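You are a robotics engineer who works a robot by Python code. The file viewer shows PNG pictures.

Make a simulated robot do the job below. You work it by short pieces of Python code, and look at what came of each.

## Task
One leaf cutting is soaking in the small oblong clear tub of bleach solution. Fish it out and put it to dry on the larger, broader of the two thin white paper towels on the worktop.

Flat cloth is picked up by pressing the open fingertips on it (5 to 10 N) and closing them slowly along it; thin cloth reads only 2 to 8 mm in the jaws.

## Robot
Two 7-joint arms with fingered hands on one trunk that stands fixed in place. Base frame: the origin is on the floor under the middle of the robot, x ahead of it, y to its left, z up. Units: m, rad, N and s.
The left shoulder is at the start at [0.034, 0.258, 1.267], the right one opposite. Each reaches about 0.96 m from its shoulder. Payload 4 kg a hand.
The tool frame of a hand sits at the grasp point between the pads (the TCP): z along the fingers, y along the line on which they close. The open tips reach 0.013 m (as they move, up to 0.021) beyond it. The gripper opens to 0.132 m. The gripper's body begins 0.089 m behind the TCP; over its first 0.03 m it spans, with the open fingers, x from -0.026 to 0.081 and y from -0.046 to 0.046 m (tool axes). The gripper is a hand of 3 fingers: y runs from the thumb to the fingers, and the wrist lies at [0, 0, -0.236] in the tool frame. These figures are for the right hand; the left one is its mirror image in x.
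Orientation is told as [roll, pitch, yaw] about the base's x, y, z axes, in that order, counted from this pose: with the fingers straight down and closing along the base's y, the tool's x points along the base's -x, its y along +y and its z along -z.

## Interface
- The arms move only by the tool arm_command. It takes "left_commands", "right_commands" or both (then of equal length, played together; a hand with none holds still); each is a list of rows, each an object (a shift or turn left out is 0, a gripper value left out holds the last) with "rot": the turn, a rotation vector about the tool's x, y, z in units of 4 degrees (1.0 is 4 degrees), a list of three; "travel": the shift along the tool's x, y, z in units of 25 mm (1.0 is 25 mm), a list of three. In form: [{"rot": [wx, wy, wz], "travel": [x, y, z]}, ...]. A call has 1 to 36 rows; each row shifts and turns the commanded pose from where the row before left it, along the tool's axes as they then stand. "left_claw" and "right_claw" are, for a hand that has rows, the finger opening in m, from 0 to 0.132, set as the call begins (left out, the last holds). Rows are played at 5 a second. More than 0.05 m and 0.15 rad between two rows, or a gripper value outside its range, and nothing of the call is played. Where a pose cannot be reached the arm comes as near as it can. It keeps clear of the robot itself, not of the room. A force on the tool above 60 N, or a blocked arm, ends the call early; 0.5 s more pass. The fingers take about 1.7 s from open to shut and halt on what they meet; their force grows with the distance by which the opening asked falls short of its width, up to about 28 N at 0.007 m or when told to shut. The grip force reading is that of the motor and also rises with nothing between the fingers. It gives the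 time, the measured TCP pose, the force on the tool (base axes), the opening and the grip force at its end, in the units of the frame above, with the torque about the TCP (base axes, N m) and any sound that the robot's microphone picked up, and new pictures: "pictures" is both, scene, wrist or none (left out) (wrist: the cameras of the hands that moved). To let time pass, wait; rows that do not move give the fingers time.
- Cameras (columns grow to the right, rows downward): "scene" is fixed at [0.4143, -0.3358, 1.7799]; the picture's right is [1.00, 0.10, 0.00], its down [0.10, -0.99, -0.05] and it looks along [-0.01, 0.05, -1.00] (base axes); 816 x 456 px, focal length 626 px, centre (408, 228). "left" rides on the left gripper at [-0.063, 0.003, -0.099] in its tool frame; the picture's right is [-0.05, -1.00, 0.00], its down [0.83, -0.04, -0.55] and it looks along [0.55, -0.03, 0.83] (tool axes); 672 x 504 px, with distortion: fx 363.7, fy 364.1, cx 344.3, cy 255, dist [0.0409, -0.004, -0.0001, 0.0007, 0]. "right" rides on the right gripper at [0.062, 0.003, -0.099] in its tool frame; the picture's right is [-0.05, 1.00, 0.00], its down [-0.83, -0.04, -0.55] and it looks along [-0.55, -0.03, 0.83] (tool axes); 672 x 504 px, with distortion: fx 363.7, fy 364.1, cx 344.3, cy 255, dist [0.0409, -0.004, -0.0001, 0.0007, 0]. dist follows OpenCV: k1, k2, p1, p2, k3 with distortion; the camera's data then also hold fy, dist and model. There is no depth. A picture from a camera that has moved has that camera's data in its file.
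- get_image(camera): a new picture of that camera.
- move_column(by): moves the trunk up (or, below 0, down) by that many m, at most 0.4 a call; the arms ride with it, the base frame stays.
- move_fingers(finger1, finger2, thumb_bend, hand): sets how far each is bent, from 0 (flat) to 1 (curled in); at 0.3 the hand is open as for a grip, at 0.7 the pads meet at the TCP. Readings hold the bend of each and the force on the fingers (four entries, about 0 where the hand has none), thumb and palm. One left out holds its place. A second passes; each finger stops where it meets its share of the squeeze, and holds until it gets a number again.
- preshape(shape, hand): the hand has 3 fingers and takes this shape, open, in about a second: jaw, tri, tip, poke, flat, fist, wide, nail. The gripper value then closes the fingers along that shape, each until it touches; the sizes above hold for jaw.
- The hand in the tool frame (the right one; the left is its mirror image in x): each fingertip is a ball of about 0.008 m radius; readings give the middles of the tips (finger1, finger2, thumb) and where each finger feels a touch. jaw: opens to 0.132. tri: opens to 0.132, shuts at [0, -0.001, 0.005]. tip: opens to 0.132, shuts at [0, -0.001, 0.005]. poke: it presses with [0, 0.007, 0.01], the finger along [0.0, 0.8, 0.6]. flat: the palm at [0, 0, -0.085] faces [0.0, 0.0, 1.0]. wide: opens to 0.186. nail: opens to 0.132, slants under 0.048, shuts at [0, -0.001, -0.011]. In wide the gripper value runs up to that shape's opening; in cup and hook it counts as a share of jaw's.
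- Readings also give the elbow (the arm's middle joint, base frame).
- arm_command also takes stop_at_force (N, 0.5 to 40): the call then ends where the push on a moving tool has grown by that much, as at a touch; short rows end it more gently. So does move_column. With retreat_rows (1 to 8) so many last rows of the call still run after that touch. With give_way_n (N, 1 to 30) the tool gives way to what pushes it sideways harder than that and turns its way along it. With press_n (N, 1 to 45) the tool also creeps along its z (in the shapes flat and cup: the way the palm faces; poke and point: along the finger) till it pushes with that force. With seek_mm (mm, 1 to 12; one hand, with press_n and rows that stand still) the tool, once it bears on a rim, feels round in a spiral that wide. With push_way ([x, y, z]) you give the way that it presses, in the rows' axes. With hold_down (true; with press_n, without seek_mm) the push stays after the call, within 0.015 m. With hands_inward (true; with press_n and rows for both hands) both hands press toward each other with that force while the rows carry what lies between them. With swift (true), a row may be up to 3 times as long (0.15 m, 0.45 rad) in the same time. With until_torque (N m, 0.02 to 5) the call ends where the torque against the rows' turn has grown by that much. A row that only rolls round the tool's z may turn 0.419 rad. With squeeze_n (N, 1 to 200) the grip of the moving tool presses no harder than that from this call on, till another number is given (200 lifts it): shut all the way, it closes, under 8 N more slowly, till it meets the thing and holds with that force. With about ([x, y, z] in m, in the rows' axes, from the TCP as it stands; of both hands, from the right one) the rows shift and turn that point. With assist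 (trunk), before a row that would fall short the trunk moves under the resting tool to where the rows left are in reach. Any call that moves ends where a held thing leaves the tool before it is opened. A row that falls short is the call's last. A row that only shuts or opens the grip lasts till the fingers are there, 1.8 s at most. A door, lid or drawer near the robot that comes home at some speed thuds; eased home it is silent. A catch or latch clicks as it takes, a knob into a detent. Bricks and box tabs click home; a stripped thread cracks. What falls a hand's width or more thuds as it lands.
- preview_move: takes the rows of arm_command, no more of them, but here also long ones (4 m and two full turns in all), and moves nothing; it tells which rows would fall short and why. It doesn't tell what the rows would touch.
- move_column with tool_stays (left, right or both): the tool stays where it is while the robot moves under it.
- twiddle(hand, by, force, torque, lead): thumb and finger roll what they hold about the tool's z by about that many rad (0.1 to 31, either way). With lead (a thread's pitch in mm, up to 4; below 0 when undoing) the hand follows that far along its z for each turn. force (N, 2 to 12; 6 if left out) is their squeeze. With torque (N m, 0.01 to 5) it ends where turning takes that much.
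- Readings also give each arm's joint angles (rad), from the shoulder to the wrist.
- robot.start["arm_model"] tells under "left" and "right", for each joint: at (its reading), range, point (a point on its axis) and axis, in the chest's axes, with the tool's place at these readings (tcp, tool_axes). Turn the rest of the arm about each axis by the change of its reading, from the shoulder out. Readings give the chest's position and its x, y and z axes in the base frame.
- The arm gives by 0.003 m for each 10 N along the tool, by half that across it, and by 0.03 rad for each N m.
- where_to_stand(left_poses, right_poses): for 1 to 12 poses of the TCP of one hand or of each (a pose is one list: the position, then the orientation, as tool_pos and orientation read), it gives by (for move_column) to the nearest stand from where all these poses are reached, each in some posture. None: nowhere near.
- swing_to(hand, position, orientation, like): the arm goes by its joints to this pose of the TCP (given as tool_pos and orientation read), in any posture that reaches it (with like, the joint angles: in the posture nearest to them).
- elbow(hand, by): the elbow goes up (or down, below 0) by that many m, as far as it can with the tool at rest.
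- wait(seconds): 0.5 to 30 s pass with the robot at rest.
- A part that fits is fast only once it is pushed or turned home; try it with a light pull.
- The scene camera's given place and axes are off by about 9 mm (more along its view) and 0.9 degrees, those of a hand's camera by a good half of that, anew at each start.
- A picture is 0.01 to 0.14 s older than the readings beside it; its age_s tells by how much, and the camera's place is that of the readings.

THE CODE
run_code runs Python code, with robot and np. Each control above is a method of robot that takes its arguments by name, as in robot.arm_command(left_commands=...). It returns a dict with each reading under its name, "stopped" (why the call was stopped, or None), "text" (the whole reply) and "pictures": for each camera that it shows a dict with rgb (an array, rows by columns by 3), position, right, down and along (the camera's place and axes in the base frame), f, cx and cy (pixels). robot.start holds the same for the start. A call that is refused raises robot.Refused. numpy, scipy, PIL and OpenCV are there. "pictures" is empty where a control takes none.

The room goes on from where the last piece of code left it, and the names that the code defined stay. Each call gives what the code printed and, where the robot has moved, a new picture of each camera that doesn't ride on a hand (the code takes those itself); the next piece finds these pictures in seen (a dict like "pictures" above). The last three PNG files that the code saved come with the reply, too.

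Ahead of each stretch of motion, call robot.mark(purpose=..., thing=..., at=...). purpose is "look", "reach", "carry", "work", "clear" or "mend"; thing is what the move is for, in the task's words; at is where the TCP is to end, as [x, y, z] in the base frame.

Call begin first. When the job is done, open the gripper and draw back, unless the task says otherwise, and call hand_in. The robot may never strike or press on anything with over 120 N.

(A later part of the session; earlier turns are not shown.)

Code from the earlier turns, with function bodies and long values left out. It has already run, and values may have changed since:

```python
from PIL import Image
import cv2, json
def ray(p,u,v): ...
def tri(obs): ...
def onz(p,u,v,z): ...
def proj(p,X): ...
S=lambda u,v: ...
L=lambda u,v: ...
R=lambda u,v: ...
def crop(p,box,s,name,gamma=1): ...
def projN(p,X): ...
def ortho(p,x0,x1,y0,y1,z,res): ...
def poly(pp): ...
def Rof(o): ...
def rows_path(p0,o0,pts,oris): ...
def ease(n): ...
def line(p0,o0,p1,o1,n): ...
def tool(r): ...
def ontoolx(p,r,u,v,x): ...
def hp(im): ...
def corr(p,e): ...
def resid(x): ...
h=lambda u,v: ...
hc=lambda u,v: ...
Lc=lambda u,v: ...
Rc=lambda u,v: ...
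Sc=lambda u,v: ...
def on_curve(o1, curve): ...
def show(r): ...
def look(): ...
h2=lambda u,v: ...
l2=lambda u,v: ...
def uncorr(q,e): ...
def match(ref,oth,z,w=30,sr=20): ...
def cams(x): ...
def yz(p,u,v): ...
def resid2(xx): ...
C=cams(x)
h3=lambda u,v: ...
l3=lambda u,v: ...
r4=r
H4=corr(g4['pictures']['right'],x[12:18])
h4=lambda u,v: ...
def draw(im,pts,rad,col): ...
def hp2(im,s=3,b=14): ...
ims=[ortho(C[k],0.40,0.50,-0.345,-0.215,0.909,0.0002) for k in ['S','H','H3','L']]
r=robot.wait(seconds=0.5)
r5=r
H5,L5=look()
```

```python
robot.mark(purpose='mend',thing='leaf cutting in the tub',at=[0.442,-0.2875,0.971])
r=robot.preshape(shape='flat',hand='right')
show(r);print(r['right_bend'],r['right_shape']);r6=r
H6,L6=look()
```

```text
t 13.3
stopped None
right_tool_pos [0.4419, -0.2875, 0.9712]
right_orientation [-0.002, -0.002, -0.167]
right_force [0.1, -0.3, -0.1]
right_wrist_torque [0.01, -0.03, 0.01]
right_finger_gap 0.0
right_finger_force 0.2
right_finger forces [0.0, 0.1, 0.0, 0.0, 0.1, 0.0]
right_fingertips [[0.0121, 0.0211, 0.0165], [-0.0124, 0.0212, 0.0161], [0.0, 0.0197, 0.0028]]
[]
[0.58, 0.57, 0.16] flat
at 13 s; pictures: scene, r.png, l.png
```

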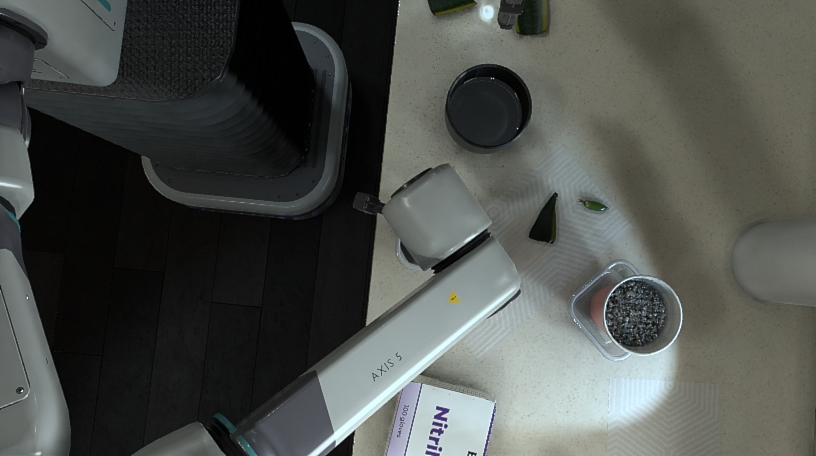

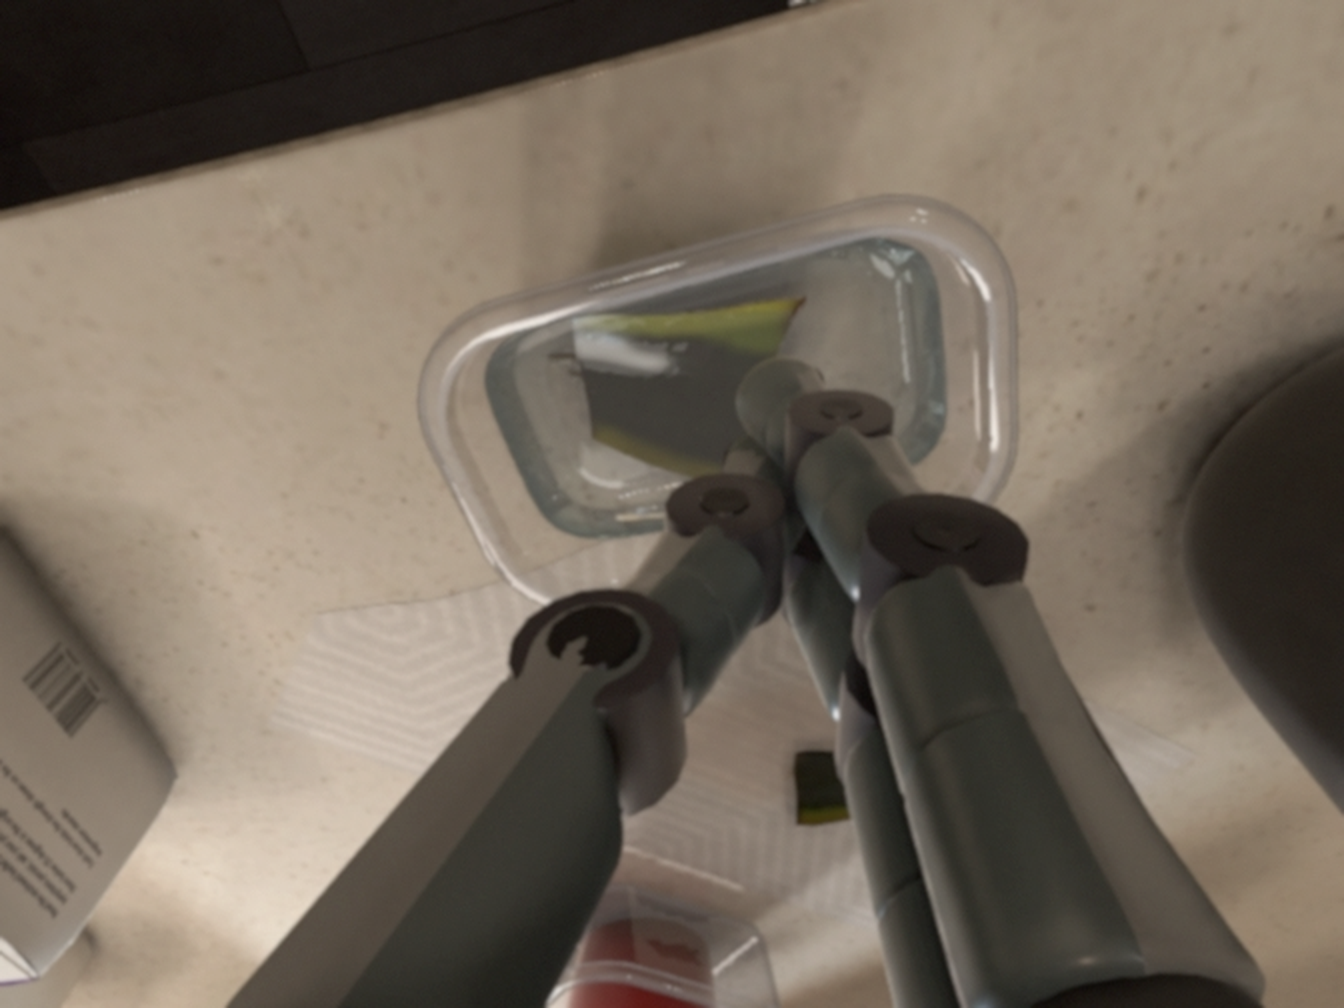

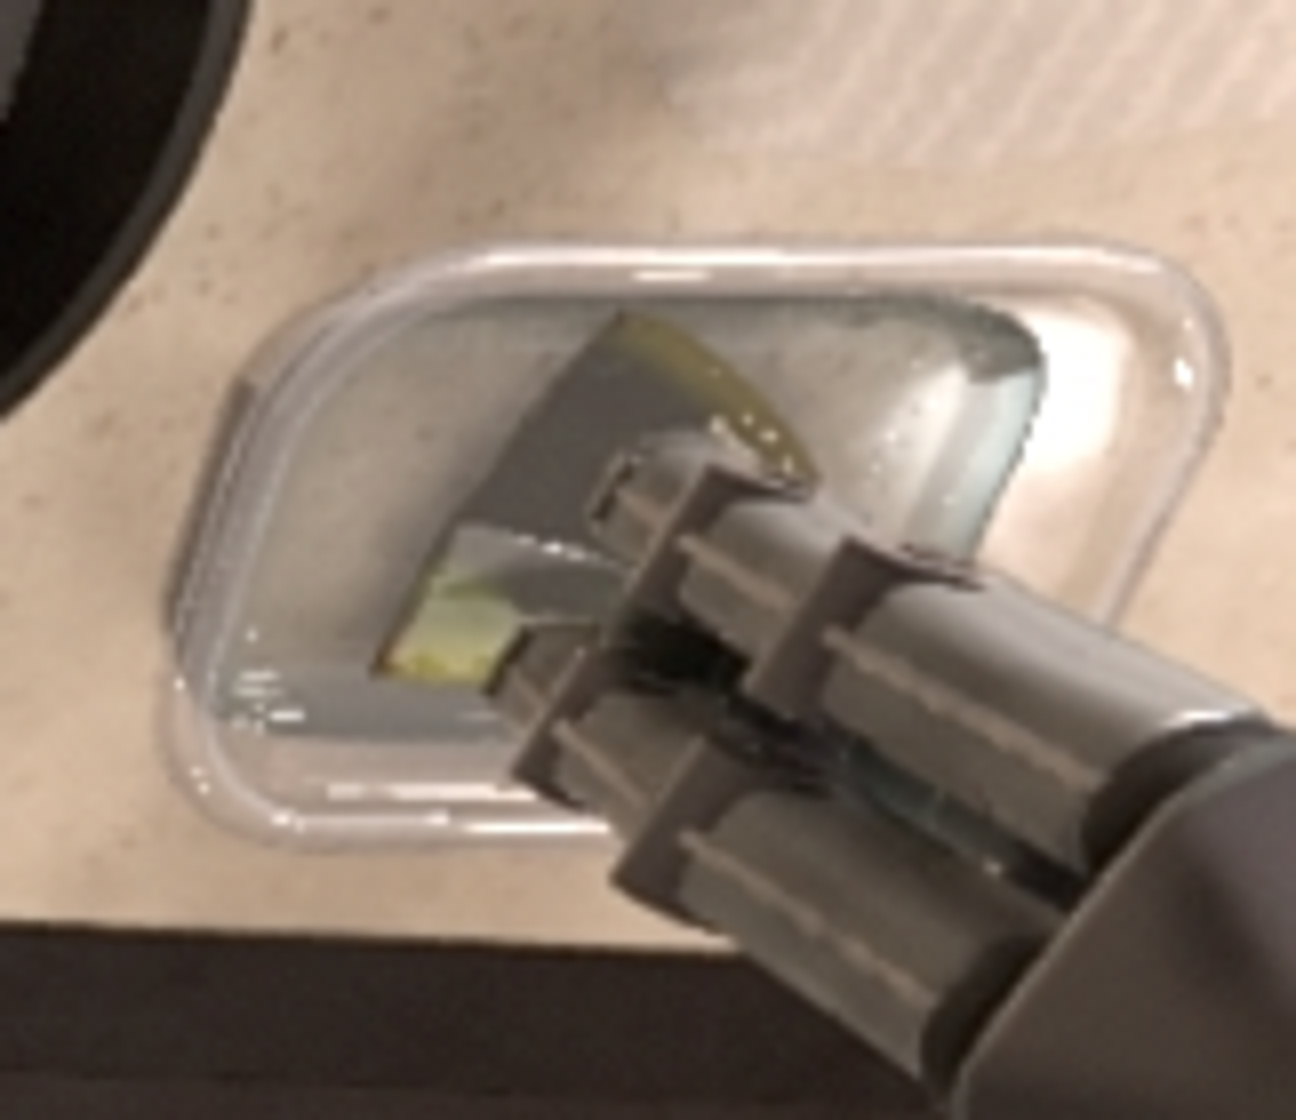

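```python
for n,(u,v),xx in [('f dip',(841,411),0.02),('f pip',(947,536),0.02),('th dip',(726,501),0.0095),('th pip',(594,636),0.0095)]:
    print(n,ontoolx(H6,r6,u/2-.5,v/2-.5,xx))
FT=np.array([0,0.0212,0.0163])
def ptline(r,pt,q1,o1,n,lin=False):
    t_,R_=tool(r);o0=np.array(r['right_orientation']);q0=t_+R_@pt;o1=np.array(o1,float)
    s=np.arange(1,n+1)/n if lin else ease(n)
    os_=[o0+(o1-o0)*k for k in s];ps=[q0+(np.array(q1)-q0)*k-Rof(o)@pt for k,o in zip(s,os_)]
    return rows_path(t_,o0,ps,os_)
def tips(r):
    t_,R_=tool(r);return np.array([t_+R_@np.array(f) for f in r['right_fingertips']])
roll=np.radians(10.5);oA=[roll,0,np.radians(-13)]
robot.mark(purpose='mend',thing='leaf cutting in the tub',at=(np.array([0.4445,-0.289,0.923])-Rof(oA)@FT).round(4).tolist())
r=robot.arm_command(right_commands=ptline(r6,FT,[0.4445,-0.289,0.931],oA,6))
print(tips(r),r['right_force'])
r=robot.arm_command(right_commands=ptline(r,FT,[0.4445,-0.289,0.918],oA,13,True),stop_at_force=1.8)
show(r);print(tips(r),r.get('right_touch'));r7=r
H7,L7=look()
```

```text
f dip [ 0.02    0.0226 -0.0086]
f pip [ 0.02    0.0284 -0.0409]
th dip [ 0.0095  0.005  -0.0152]
th pip [ 0.0095 -0.0117 -0.043 ]
[[ 0.4337 -0.2848  0.9306]
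 [ 0.4558 -0.2913  0.9304]
 [ 0.4439 -0.2928  0.9442]] [0.4, -0.7, 0.2]
t 16.8
stopped stopped in row 6 (right hand): the force on the tool changed by as much as was asked; the commanded pose now lies on the row's line, as far along as the tool got
right_tool_pos [0.4394, -0.3123, 0.9389]
right_orientation [0.186, -0.001, -0.231]
right_force [0.1, 0.3, 0.4]
right_wrist_torque [-0.01, -0.02, 0.0]
right_finger_gap 0.0
right_finger_force 0.1
right_finger forces [0.0, 0.1, 0.1, 0.0, 0.0, 0.1]
right_fingertips [[0.0117, 0.023, 0.0162], [-0.0113, 0.0217, 0.0162], [-0.0001, 0.0202, 0.0019]]
["right joints allow a turn about the tool's z of: [0.698, -5.236]", "stopped in row 6 (right hand): the force on the tool changed by as much as was asked; the commanded pose now lies on the row's line, as far along as the tool got"]
[[ 0.4339 -0.2847  0.9272]
 [ 0.456  -0.2912  0.927 ]
 [ 0.4441 -0.2927  0.9408]] None
at 17 s; pictures: scene, r.png, l.png
```

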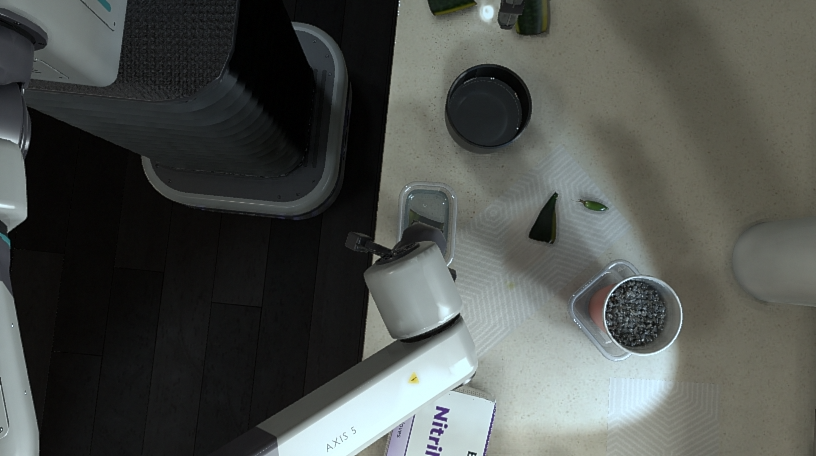

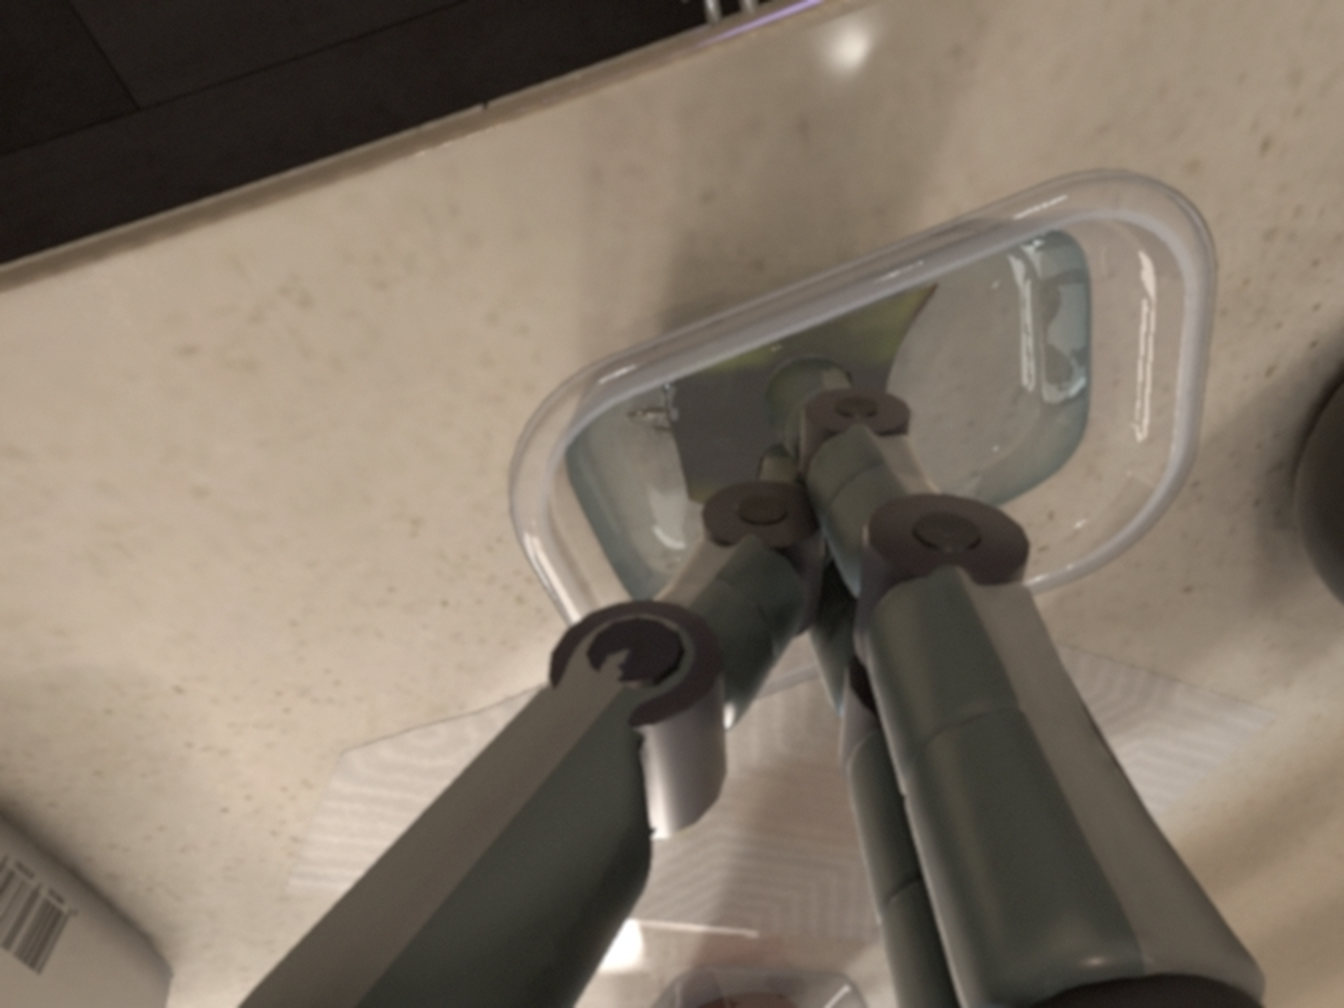

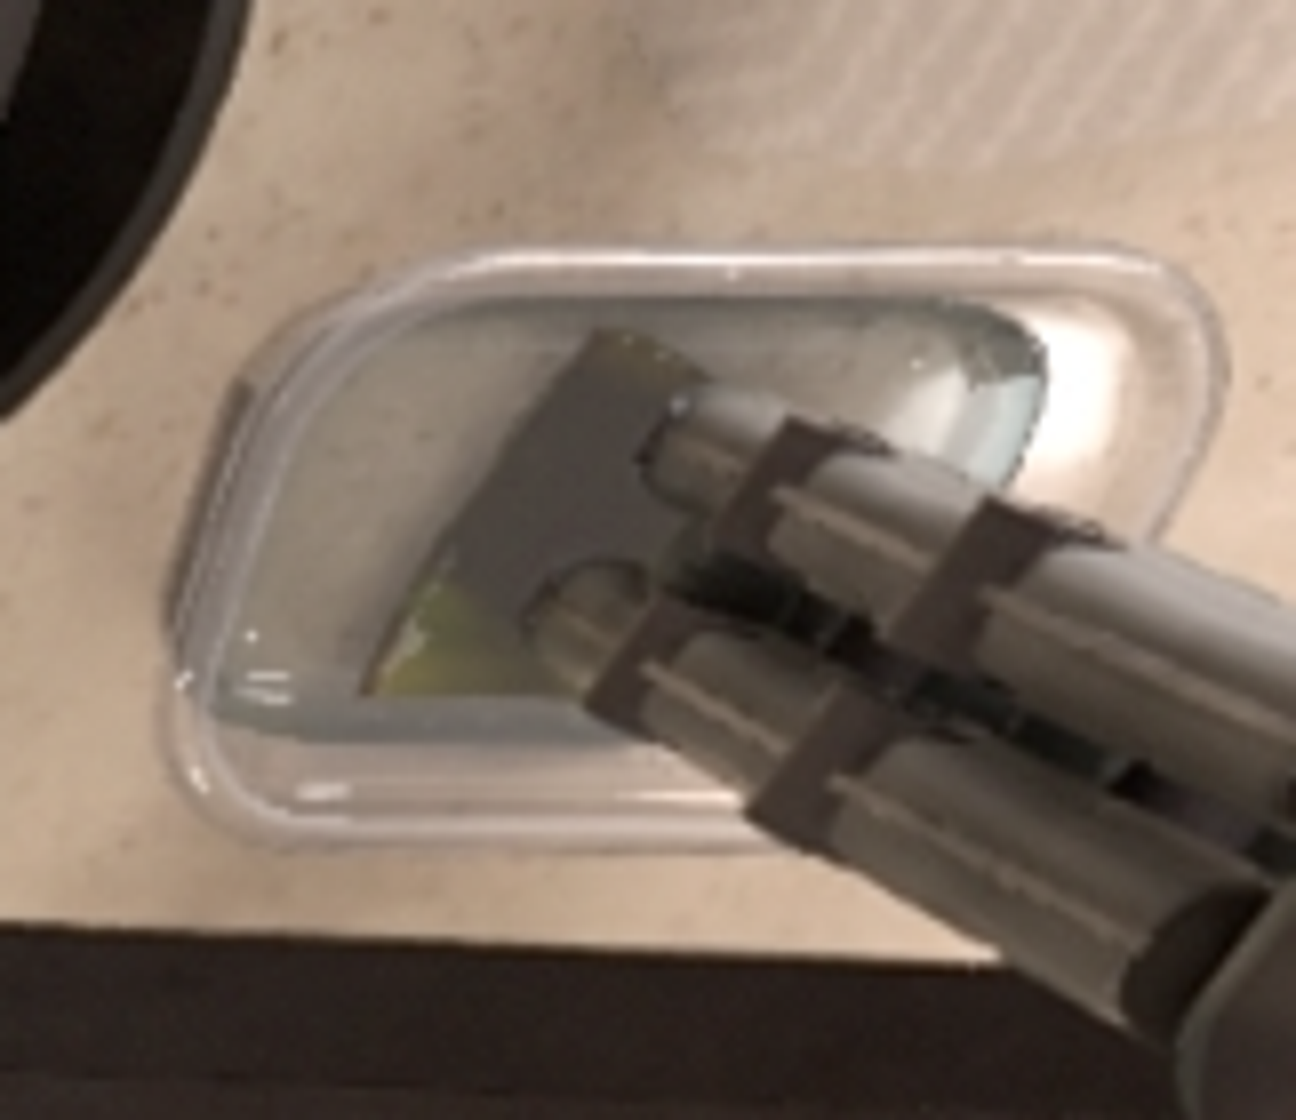

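```python
FT=np.array([0,0.0223,0.0162])
oB=[roll,0,np.radians(0)]
q=tips(r7)[:2].mean(0)
robot.mark(purpose='mend',thing='leaf cutting in the tub',at=(np.array([0.4465,-0.276,0.926])-Rof(oB)@FT).round(4).tolist())
z0={'travel':[0,0,0],'rot':[0,0,0]}
r=robot.arm_command(right_commands=[z0]*2+ptline(r7,FT,[0.4465,-0.276,q[2]],oB,7),press_n=1.5)
show(r);print(tips(r),r.get('right_touch'));r8=r
H8,L8=look()
```

```text
t 19.1
stopped None
right_tool_pos [0.4462, -0.3015, 0.9391]
right_orientation [0.184, 0.003, 0.006]
right_force [0.1, -0.4, 0.6]
right_wrist_torque [0.05, 0.02, 0.02]
right_finger_gap 0.0
right_finger_force 0.0
right_finger forces [0.0, 0.0, 0.0, 0.0, 0.0, 0.0]
right_fingertips [[0.0117, 0.023, 0.0162], [-0.0113, 0.0217, 0.0162], [0.0001, 0.0229, 0.0017]]
["right joints allow a turn about the tool's z of: [1.396, -5.061]"]
[[ 0.4343 -0.276   0.9274]
 [ 0.4573 -0.2771  0.9271]
 [ 0.446  -0.2787  0.9416]] None
at 19 s; pictures: scene, r.png, l.png
```

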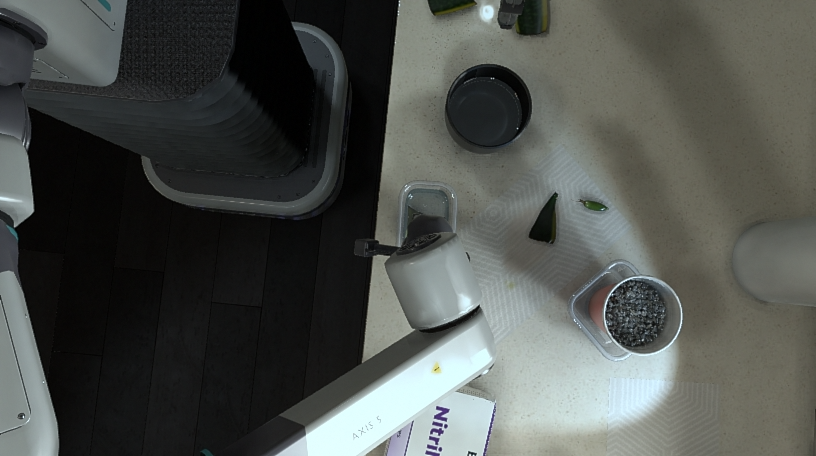

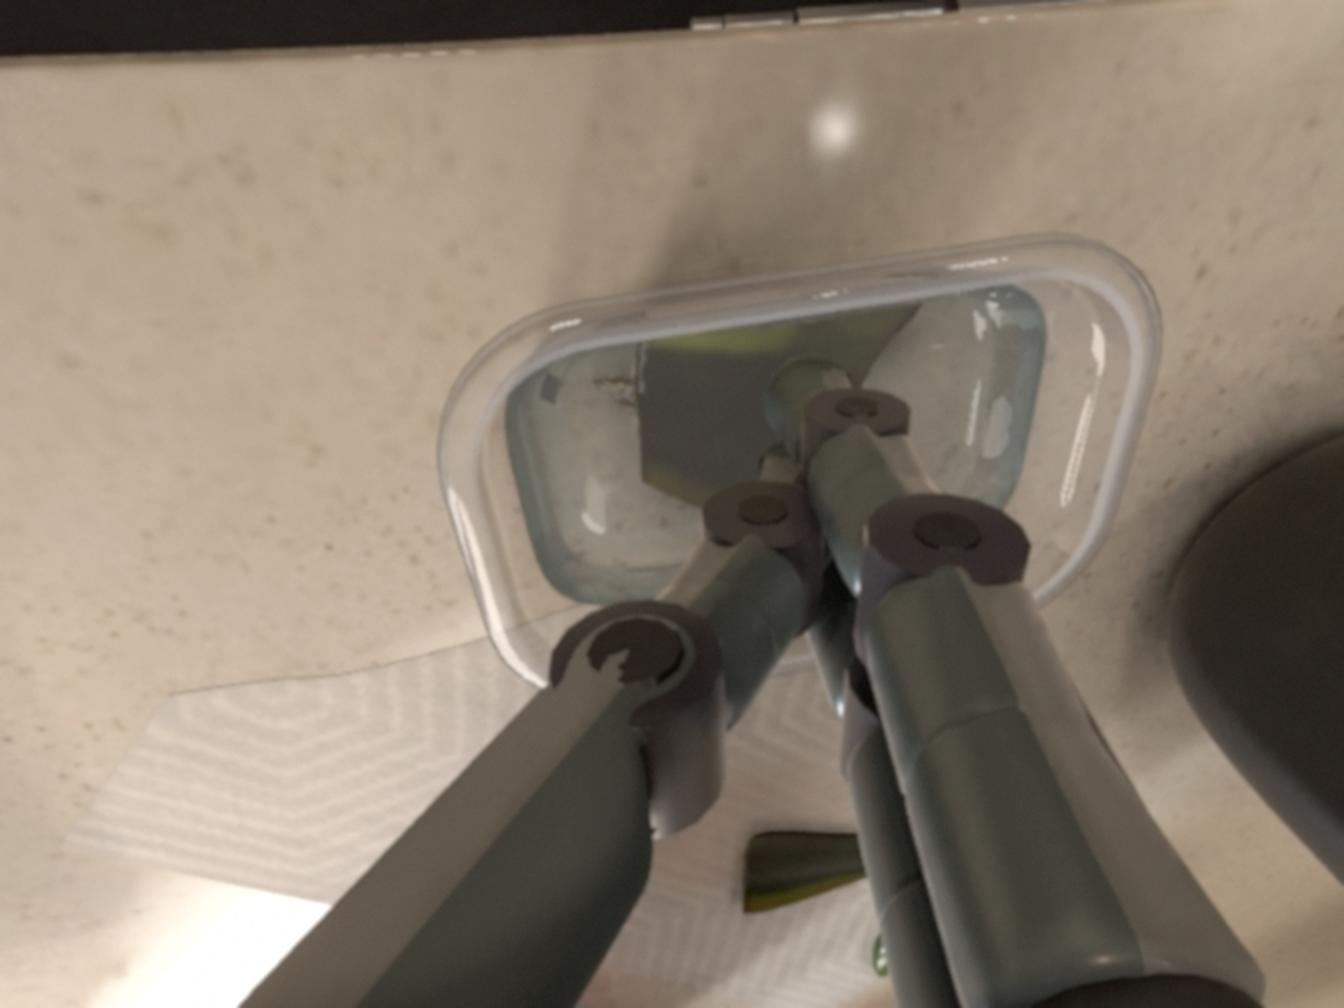

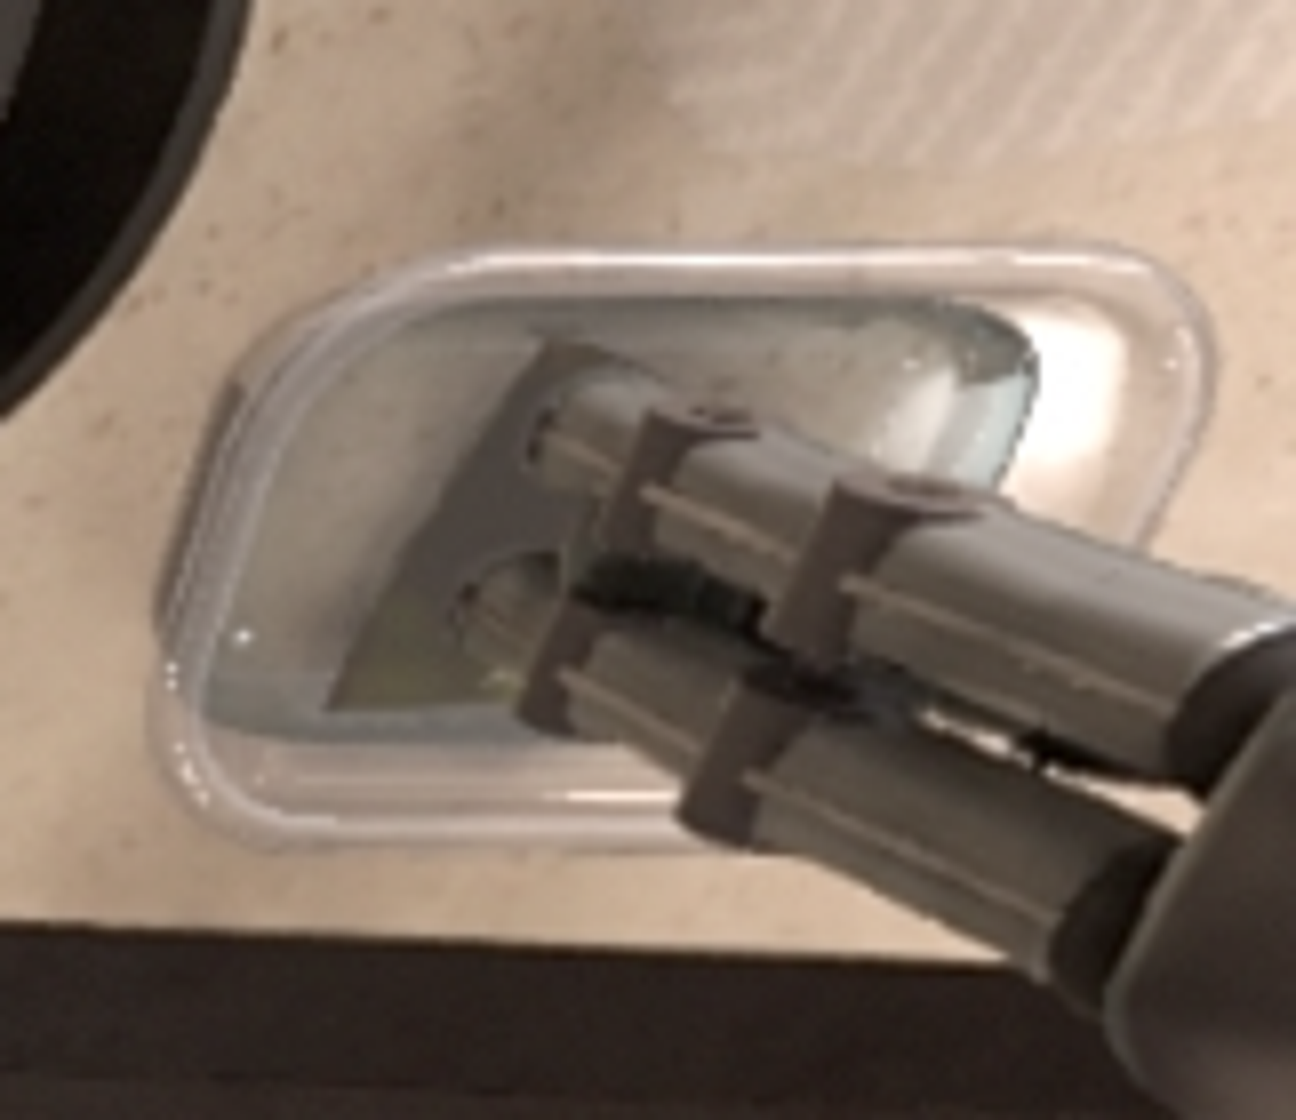

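```python
def refr(o,z,zw=0.9265,n=1.333):
    c,d=ray(*o);s=c+d*(zw-c[2])/d[2]
    if z>=zw: return onz(*o,z)
    hx=d[:2]/n;dz=-np.sqrt(1-hx@hx);dd=np.r_[hx,dz];return s+dd*(z-zw)/dz
h8=lambda u,v:(H8,u/2-.5,v/2-.5);l8=lambda u,v:(L8,510+u/8-.5,80+v/8-.5)
print('TL',tri([h8(922,304),l8(328,710)]))
for z in (0.915,0.919):
    print(z,'narrow',[refr(h8(*q),z)[:2] for q in [(641,345),(640,420),(643,480)]],'wide H',[refr(h8(*q),z)[:2] for q in [(920,305),(890,342),(860,385)]],'wide L',[refr(l8(*q),z)[:2] for q in [(328,710),(400,545),(470,440),(540,342)]])
print('rim inner',[onz(*h8(*q),0.946)[:2] for q in [(476,480),(1122,420)]],'outer',[onz(*h8(*q),0.944)[:2] for q in [(440,480),(1150,420)]])
print('water',[onz(*h8(*q),0.9265)[:2] for q in [(514,480),(1032,420)]])
crop(seen['scene'],(380,170,480,280),10,'s.png',0.8)
```

```text
TL (array([ 0.4203, -0.2564,  0.9257]), [0.0007, 0.0007])
0.915 narrow [array([ 0.4239, -0.3048]), array([ 0.4383, -0.3063]), array([ 0.4512, -0.3069])] wide H [array([ 0.4224, -0.2527]), array([ 0.4288, -0.2578]), array([ 0.4368, -0.263 ])] wide L [array([ 0.4184, -0.261 ]), array([ 0.4416, -0.262 ]), array([ 0.4556, -0.2657]), array([ 0.4683, -0.2696])]
0.919 narrow [array([ 0.4228, -0.3051]), array([ 0.4369, -0.3066]), array([ 0.4496, -0.3071])] wide H [array([ 0.4214, -0.2542]), array([ 0.4277, -0.2591]), array([ 0.4355, -0.2642])] wide L [array([ 0.4193, -0.2594]), array([ 0.4423, -0.2603]), array([ 0.4563, -0.264 ]), array([ 0.4689, -0.2679])]
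rim inner [array([ 0.4311, -0.3336]), array([ 0.4364, -0.2283])] outer [array([ 0.4314, -0.3389]), array([ 0.4384, -0.2211])]
water [array([ 0.4428, -0.3304]), array([ 0.4453, -0.2302])]
at 19 s; pictures: s.png
```

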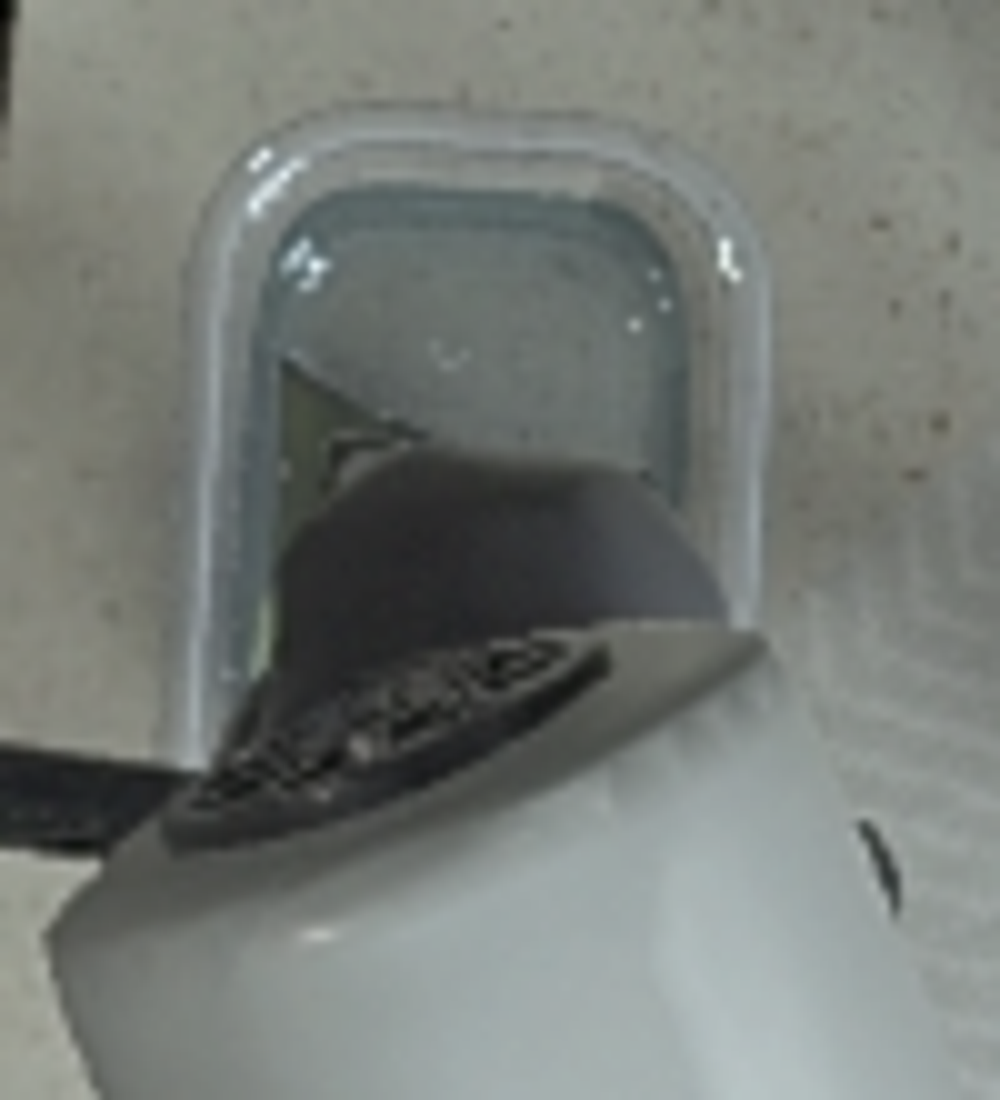

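```python
q=tips(r8)[:2].mean(0)
oB=[roll,0,np.radians(6)]
robot.mark(purpose='mend',thing='leaf cutting in the tub',at=(np.array([0.4475,-0.2685,0.926])-Rof(oB)@FT).round(4).tolist())
r=robot.arm_command(right_commands=[z0]*3+ptline(r8,FT,[q[0]+0.0015,q[1]+0.008,q[2]],oB,6),press_n=2.5)
show(r);print(tips(r),r.get('right_touch'));r9=r
H9,L9=look()
```

```text
t 21.5
stopped None
right_tool_pos [0.4494, -0.2932, 0.9388]
right_orientation [0.184, 0.003, 0.102]
right_force [-0.5, 0.6, 1.2]
right_wrist_torque [0.0, 0.04, -0.05]
right_finger_gap 0.0
right_finger_force 0.0
right_finger forces [0.0, 0.0, 0.0, 0.0, 0.0, 0.0]
right_fingertips [[0.0117, 0.023, 0.0162], [-0.0113, 0.0217, 0.0162], [0.0001, 0.0229, 0.0017]]
["right joints allow a turn about the tool's z of: [1.396, -4.887]"]
[[ 0.4351 -0.269   0.9271]
 [ 0.4581 -0.2679  0.9268]
 [ 0.447  -0.2705  0.9413]] None
at 21 s; pictures: scene, r.png, l.png
```

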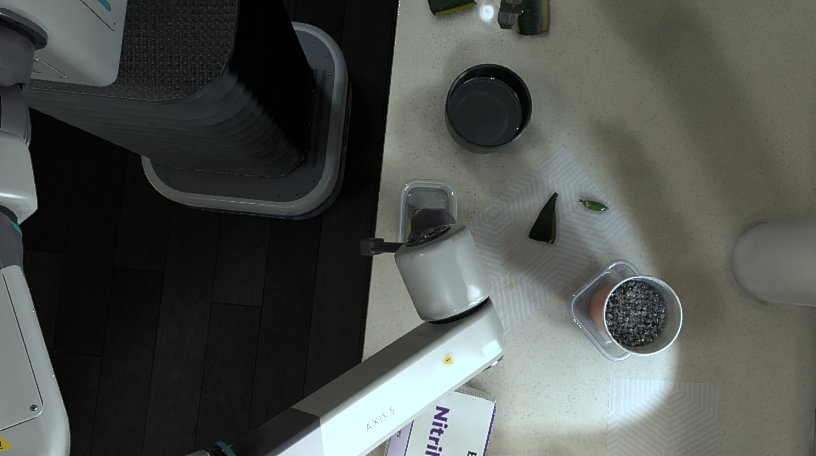

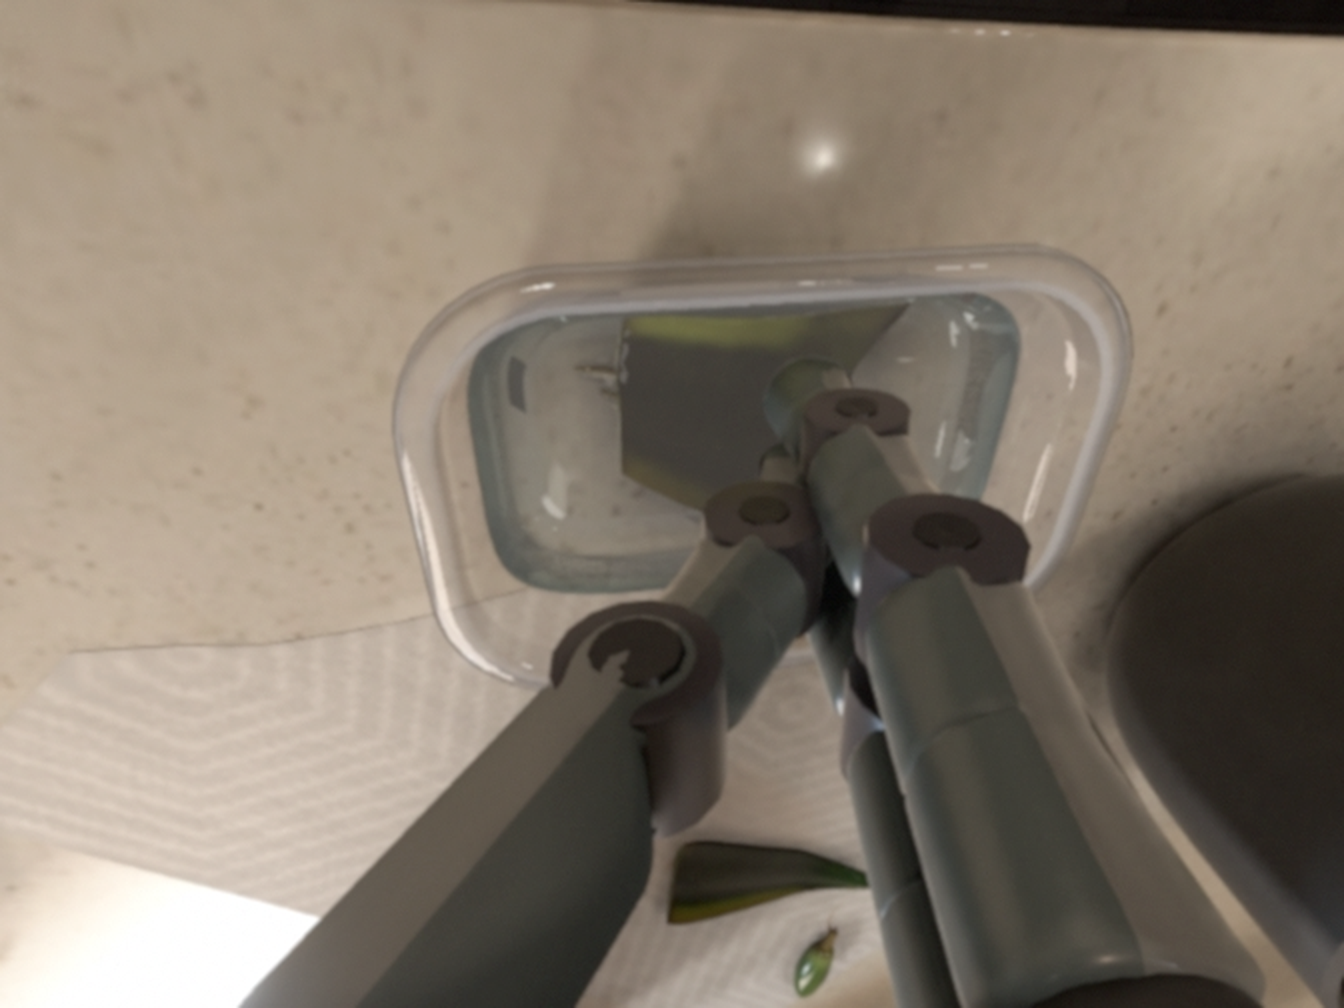

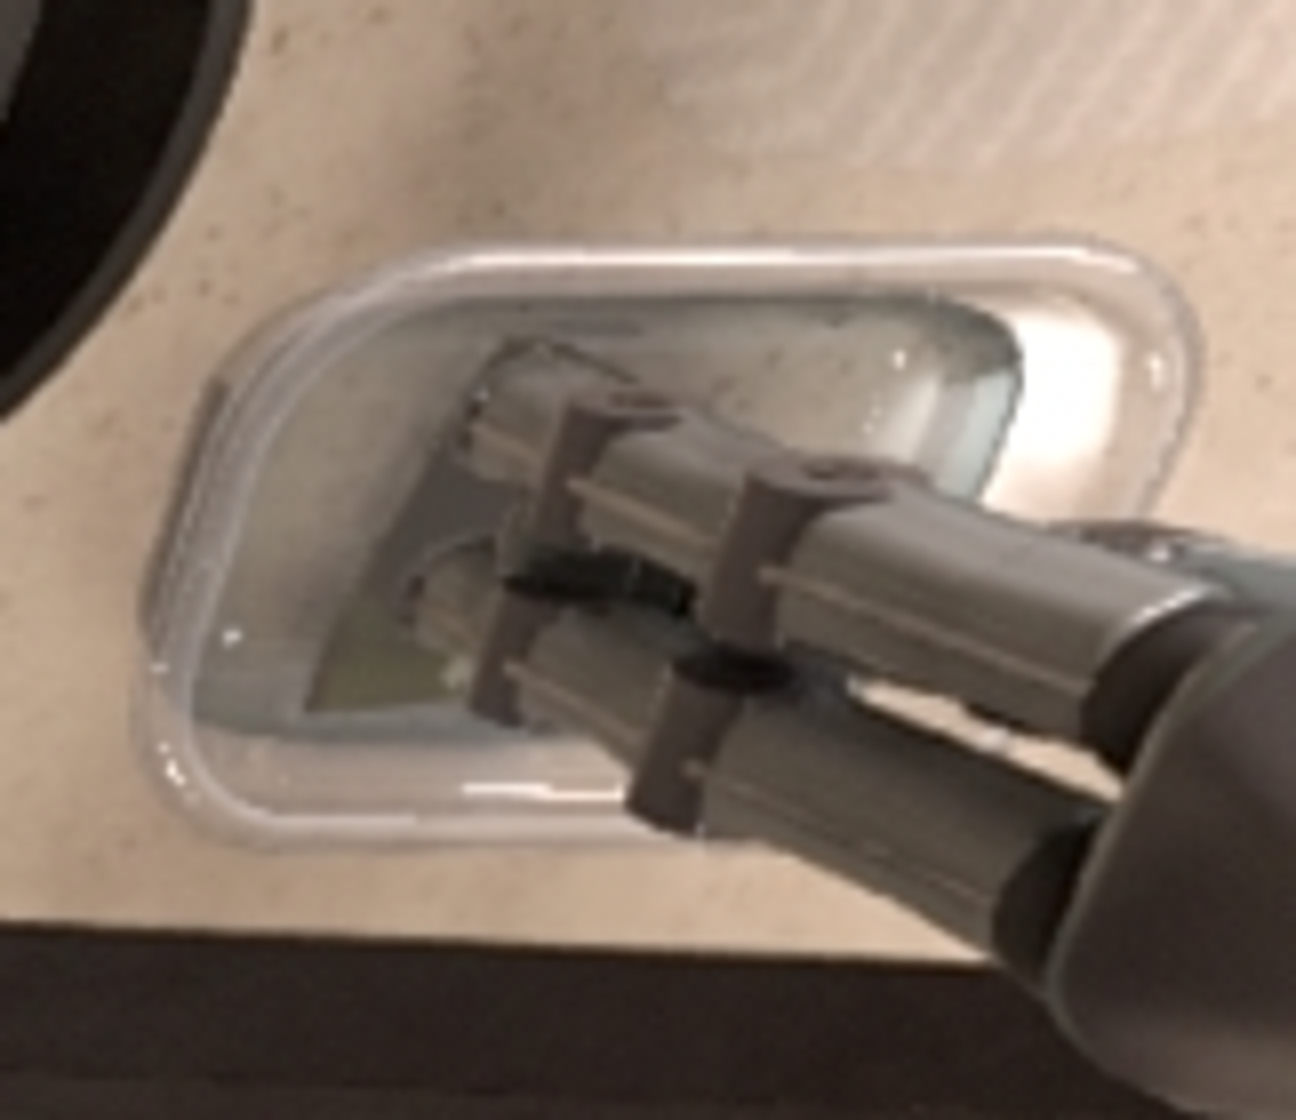

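```python
h9=lambda u,v:(H9,u/2-.5,v/2-.5);l9=lambda u,v:(L9,510+u/8-.5,80+v/8-.5)
print('TL',tri([h9(909,303),l9(303,713)]))
for z in (0.915,0.919):
    print(z,'narrow',[refr(h9(*q),z)[:2] for q in [(624,322),(620,400),(622,473)]],'wide H',[refr(h9(*q),z)[:2] for q in [(909,303),(880,338),(850,370)]],'wide L',[refr(l9(*q),z)[:2] for q in [(303,713),(380,545),(455,430),(520,342)]])
print('rim inner',[onz(*h9(*q),0.946)[:2] for q in [(436,470),(462,590),(1098,400),(1060,500)]],'outer',[onz(*h9(*q),0.944)[:2] for q in [(398,470),(1122,400)]])
print('water',[onz(*h9(*q),0.9265)[:2] for q in [(478,470),(1008,400)]])
print(r9['text'])
crop(H9,(180,110,580,360),4,'r.png',0.7)
```

```text
TL (array([ 0.4202, -0.2528,  0.9267]), [0.0005, 0.0005])
0.915 narrow [array([ 0.425 , -0.3011]), array([ 0.4397, -0.3019]), array([ 0.4551, -0.3016])] wide H [array([ 0.4222, -0.2482]), array([ 0.4287, -0.2526]), array([ 0.4349, -0.2575])] wide L [array([ 0.4179, -0.2578]), array([ 0.4415, -0.2594]), array([ 0.4569, -0.2633]), array([ 0.4682, -0.2671])]
0.919 narrow [array([ 0.4241, -0.3015]), array([ 0.4384, -0.3022]), array([ 0.4535, -0.3019])] wide H [array([ 0.4213, -0.2497]), array([ 0.4277, -0.2539]), array([ 0.4338, -0.2587])] wide L [array([ 0.4188, -0.2562]), array([ 0.4423, -0.2578]), array([ 0.4576, -0.2616]), array([ 0.4688, -0.2654])]
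rim inner [array([ 0.4375, -0.3316]), array([ 0.4597, -0.3305]), array([ 0.4305, -0.2258]), array([ 0.4497, -0.2258])] outer [array([ 0.4383, -0.3372]), array([ 0.4316, -0.2194])]
water [array([ 0.4485, -0.3279]), array([ 0.4388, -0.2276])]
t: 21.5
left_tool_pos: [0.4886, -0.0279, 1.218]
left_orientation: [0.001, 0.003, 0.0]
left_force: [-0.2, -0.2, 0.5]
left_wrist_torque: [0.02, -0.01, -0.03]
left_finger_gap: 0.1319
left_finger_force: 0.0
left_shape: jaw
left_bend: [0.3, 0.3, 0.3]
left_finger forces: [0.1, 0.1, 0.0, 0.1, 0.0, 0.0]
left_fingertips: [[-0.0119, 0.074, 0.0054], [0.0117, 0.0739, 0.0048], [-0.0002, -0.0748, 0.0041]]
left_joint angles: [1.833, 0.237, -1.344, 1.325, -1.45, 1.876, -0.443]
left_elbow: [0.3647, 0.3105, 1.3423]
right_tool_pos: [0.4494, -0.2932, 0.9388]
right_orientation: [0.184, 0.003, 0.102]
right_force: [-0.5, 0.6, 1.2]
right_wrist_torque: [0.0, 0.04, -0.05]
right_finger_gap: 0.0
right_finger_force: 0.0
right_shape: flat
right_bend: [0.56, 0.57, 0.16]
right_finger forces: [0.0, 0.0, 0.0, 0.0, 0.0, 0.0]
right_fingertips: [[0.0117, 0.023, 0.0162], [-0.0113, 0.0217, 0.0162], [0.0001, 0.0229, 0.0017]]
right_joint angles: [-0.93, 2.063, 0.585, 1.85, -1.236, 0.977, 1.97]
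right_elbow: [0.1959, -0.5495, 1.3413]
right joints allow a turn about the tool's z of: [1.396, -4.887]
trunk travel left (down, up): [-0.298, 0.163]
chest position: [-0.0023, -0.0015, 1.2726]
chest axes: [[0.9973, 0.0001, -0.0734], [0.0, 1.0, 0.0016], [0.0734, -0.0016, 0.9973]]
at 21 s; pictures: r.png
```

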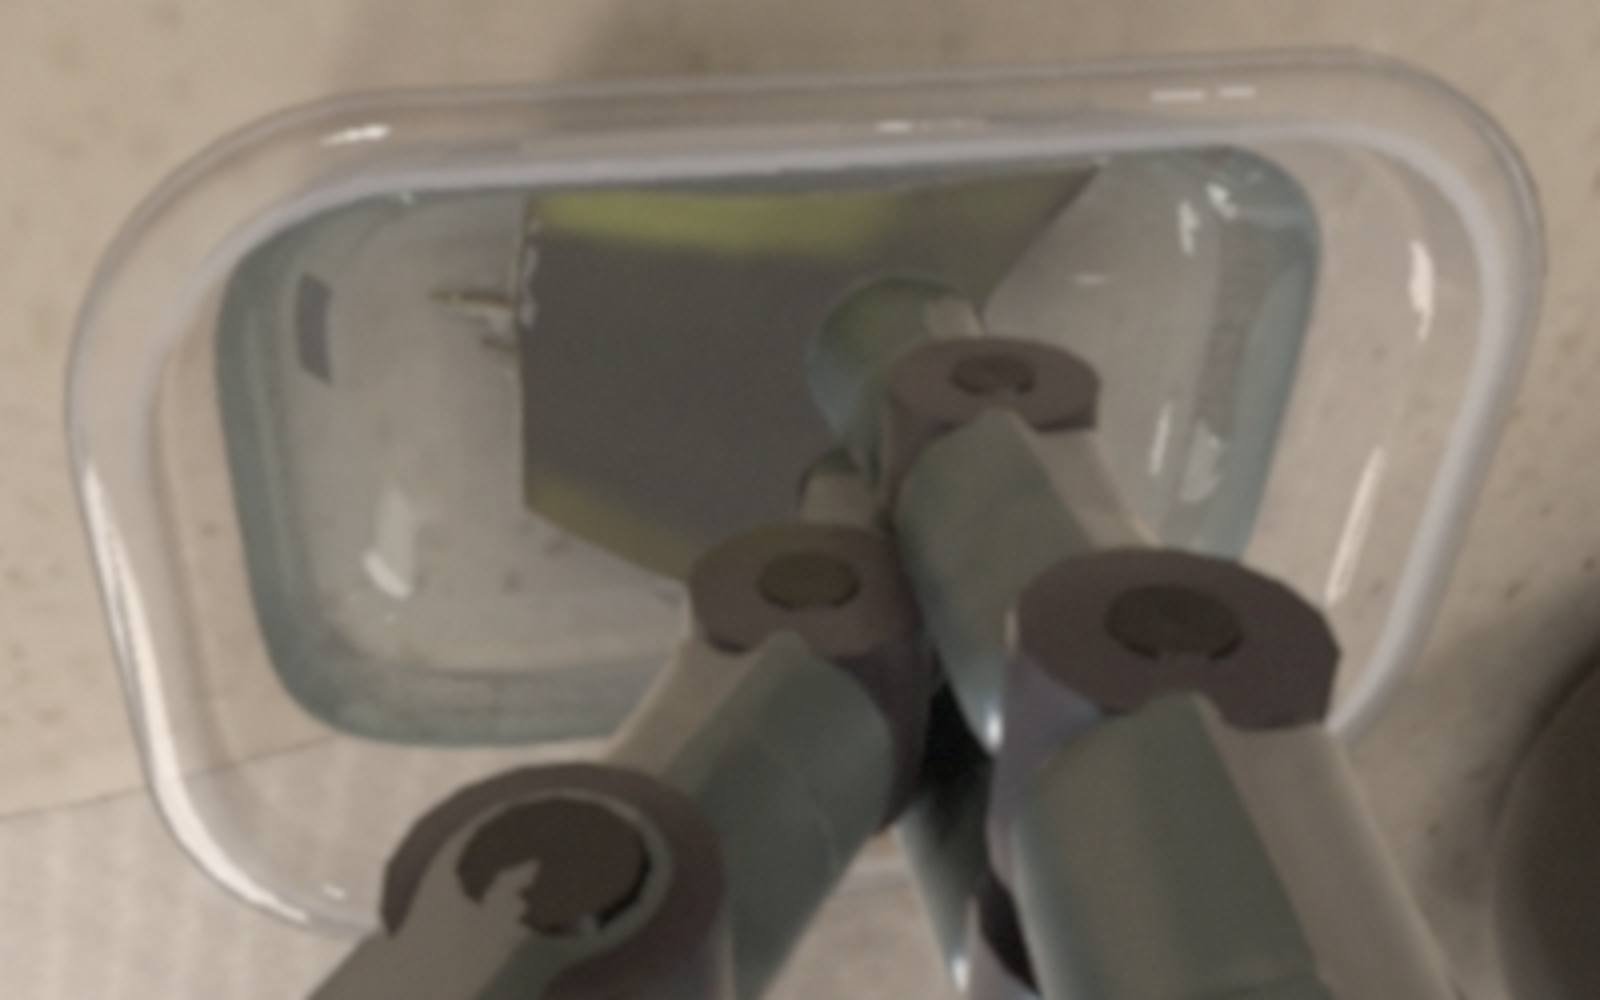

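```python
oG=[roll,0,np.radians(-3)]
robot.mark(purpose='reach',thing='leaf cutting in the tub',at=(np.array([0.4437,-0.2415,0.92])-Rof(oG)@FT).round(4).tolist())
def path(r,pt,way,o1,n):
    # smooth curve (Bezier) of a tool-fixed point through control points
    t_,R_=tool(r);o0=np.array(r['right_orientation']);cp=[t_+R_@pt]+[np.array(w,float) for w in way];o1=np.array(o1,float)
    def bez(k):
        c=cp
        while len(c)>1: c=[a+(b-a)*k for a,b in zip(c[:-1],c[1:])]
        return c[0]
    s=ease(n);os_=[o0+(o1-o0)*k for k in s]
    return rows_path(t_,o0,[bez(k)-Rof(o)@pt for k,o in zip(s,os_)],os_)
q=tips(r9)[:2].mean(0)
r=robot.arm_command(right_commands=path(r9,FT,[[q[0],q[1],0.96],[0.4437,-0.2415,0.963]],oG,6),squeeze_n=4)
r=robot.move_fingers(thumb_bend=0.465,hand='right')
print(r['right_fingertips'],r['right_bend'])
r=robot.wait(seconds=0.8)
show(r);print(tips(r),r['right_bend']);r10=r
H10,L10=look()
```

```text
[[0.0122, 0.018, 0.0152], [-0.0123, 0.0175, 0.0151], [-0.0003, 0.0152, 0.0049]] [0.59, 0.6, 0.17]
t 25.3
stopped None
right_tool_pos [0.443, -0.2657, 0.9739]
right_orientation [0.181, 0.0, -0.051]
right_force [0.1, -1.1, -0.4]
right_wrist_torque [0.01, 0.0, 0.03]
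right_finger_gap 0.0006
right_finger_force 0.1
right_finger forces [0.1, 0.0, 0.0, 0.0, 0.1, 0.1]
right_fingertips [[0.0122, 0.018, 0.0152], [-0.0122, 0.0167, 0.0152], [-0.0003, 0.0152, 0.0049]]
[]
[[ 0.4319 -0.2447  0.9622]
 [ 0.4562 -0.2472  0.962 ]
 [ 0.4441 -0.2499  0.9718]] [0.59, 0.6, 0.17]
at 25 s; pictures: scene, r.png, l.png
```

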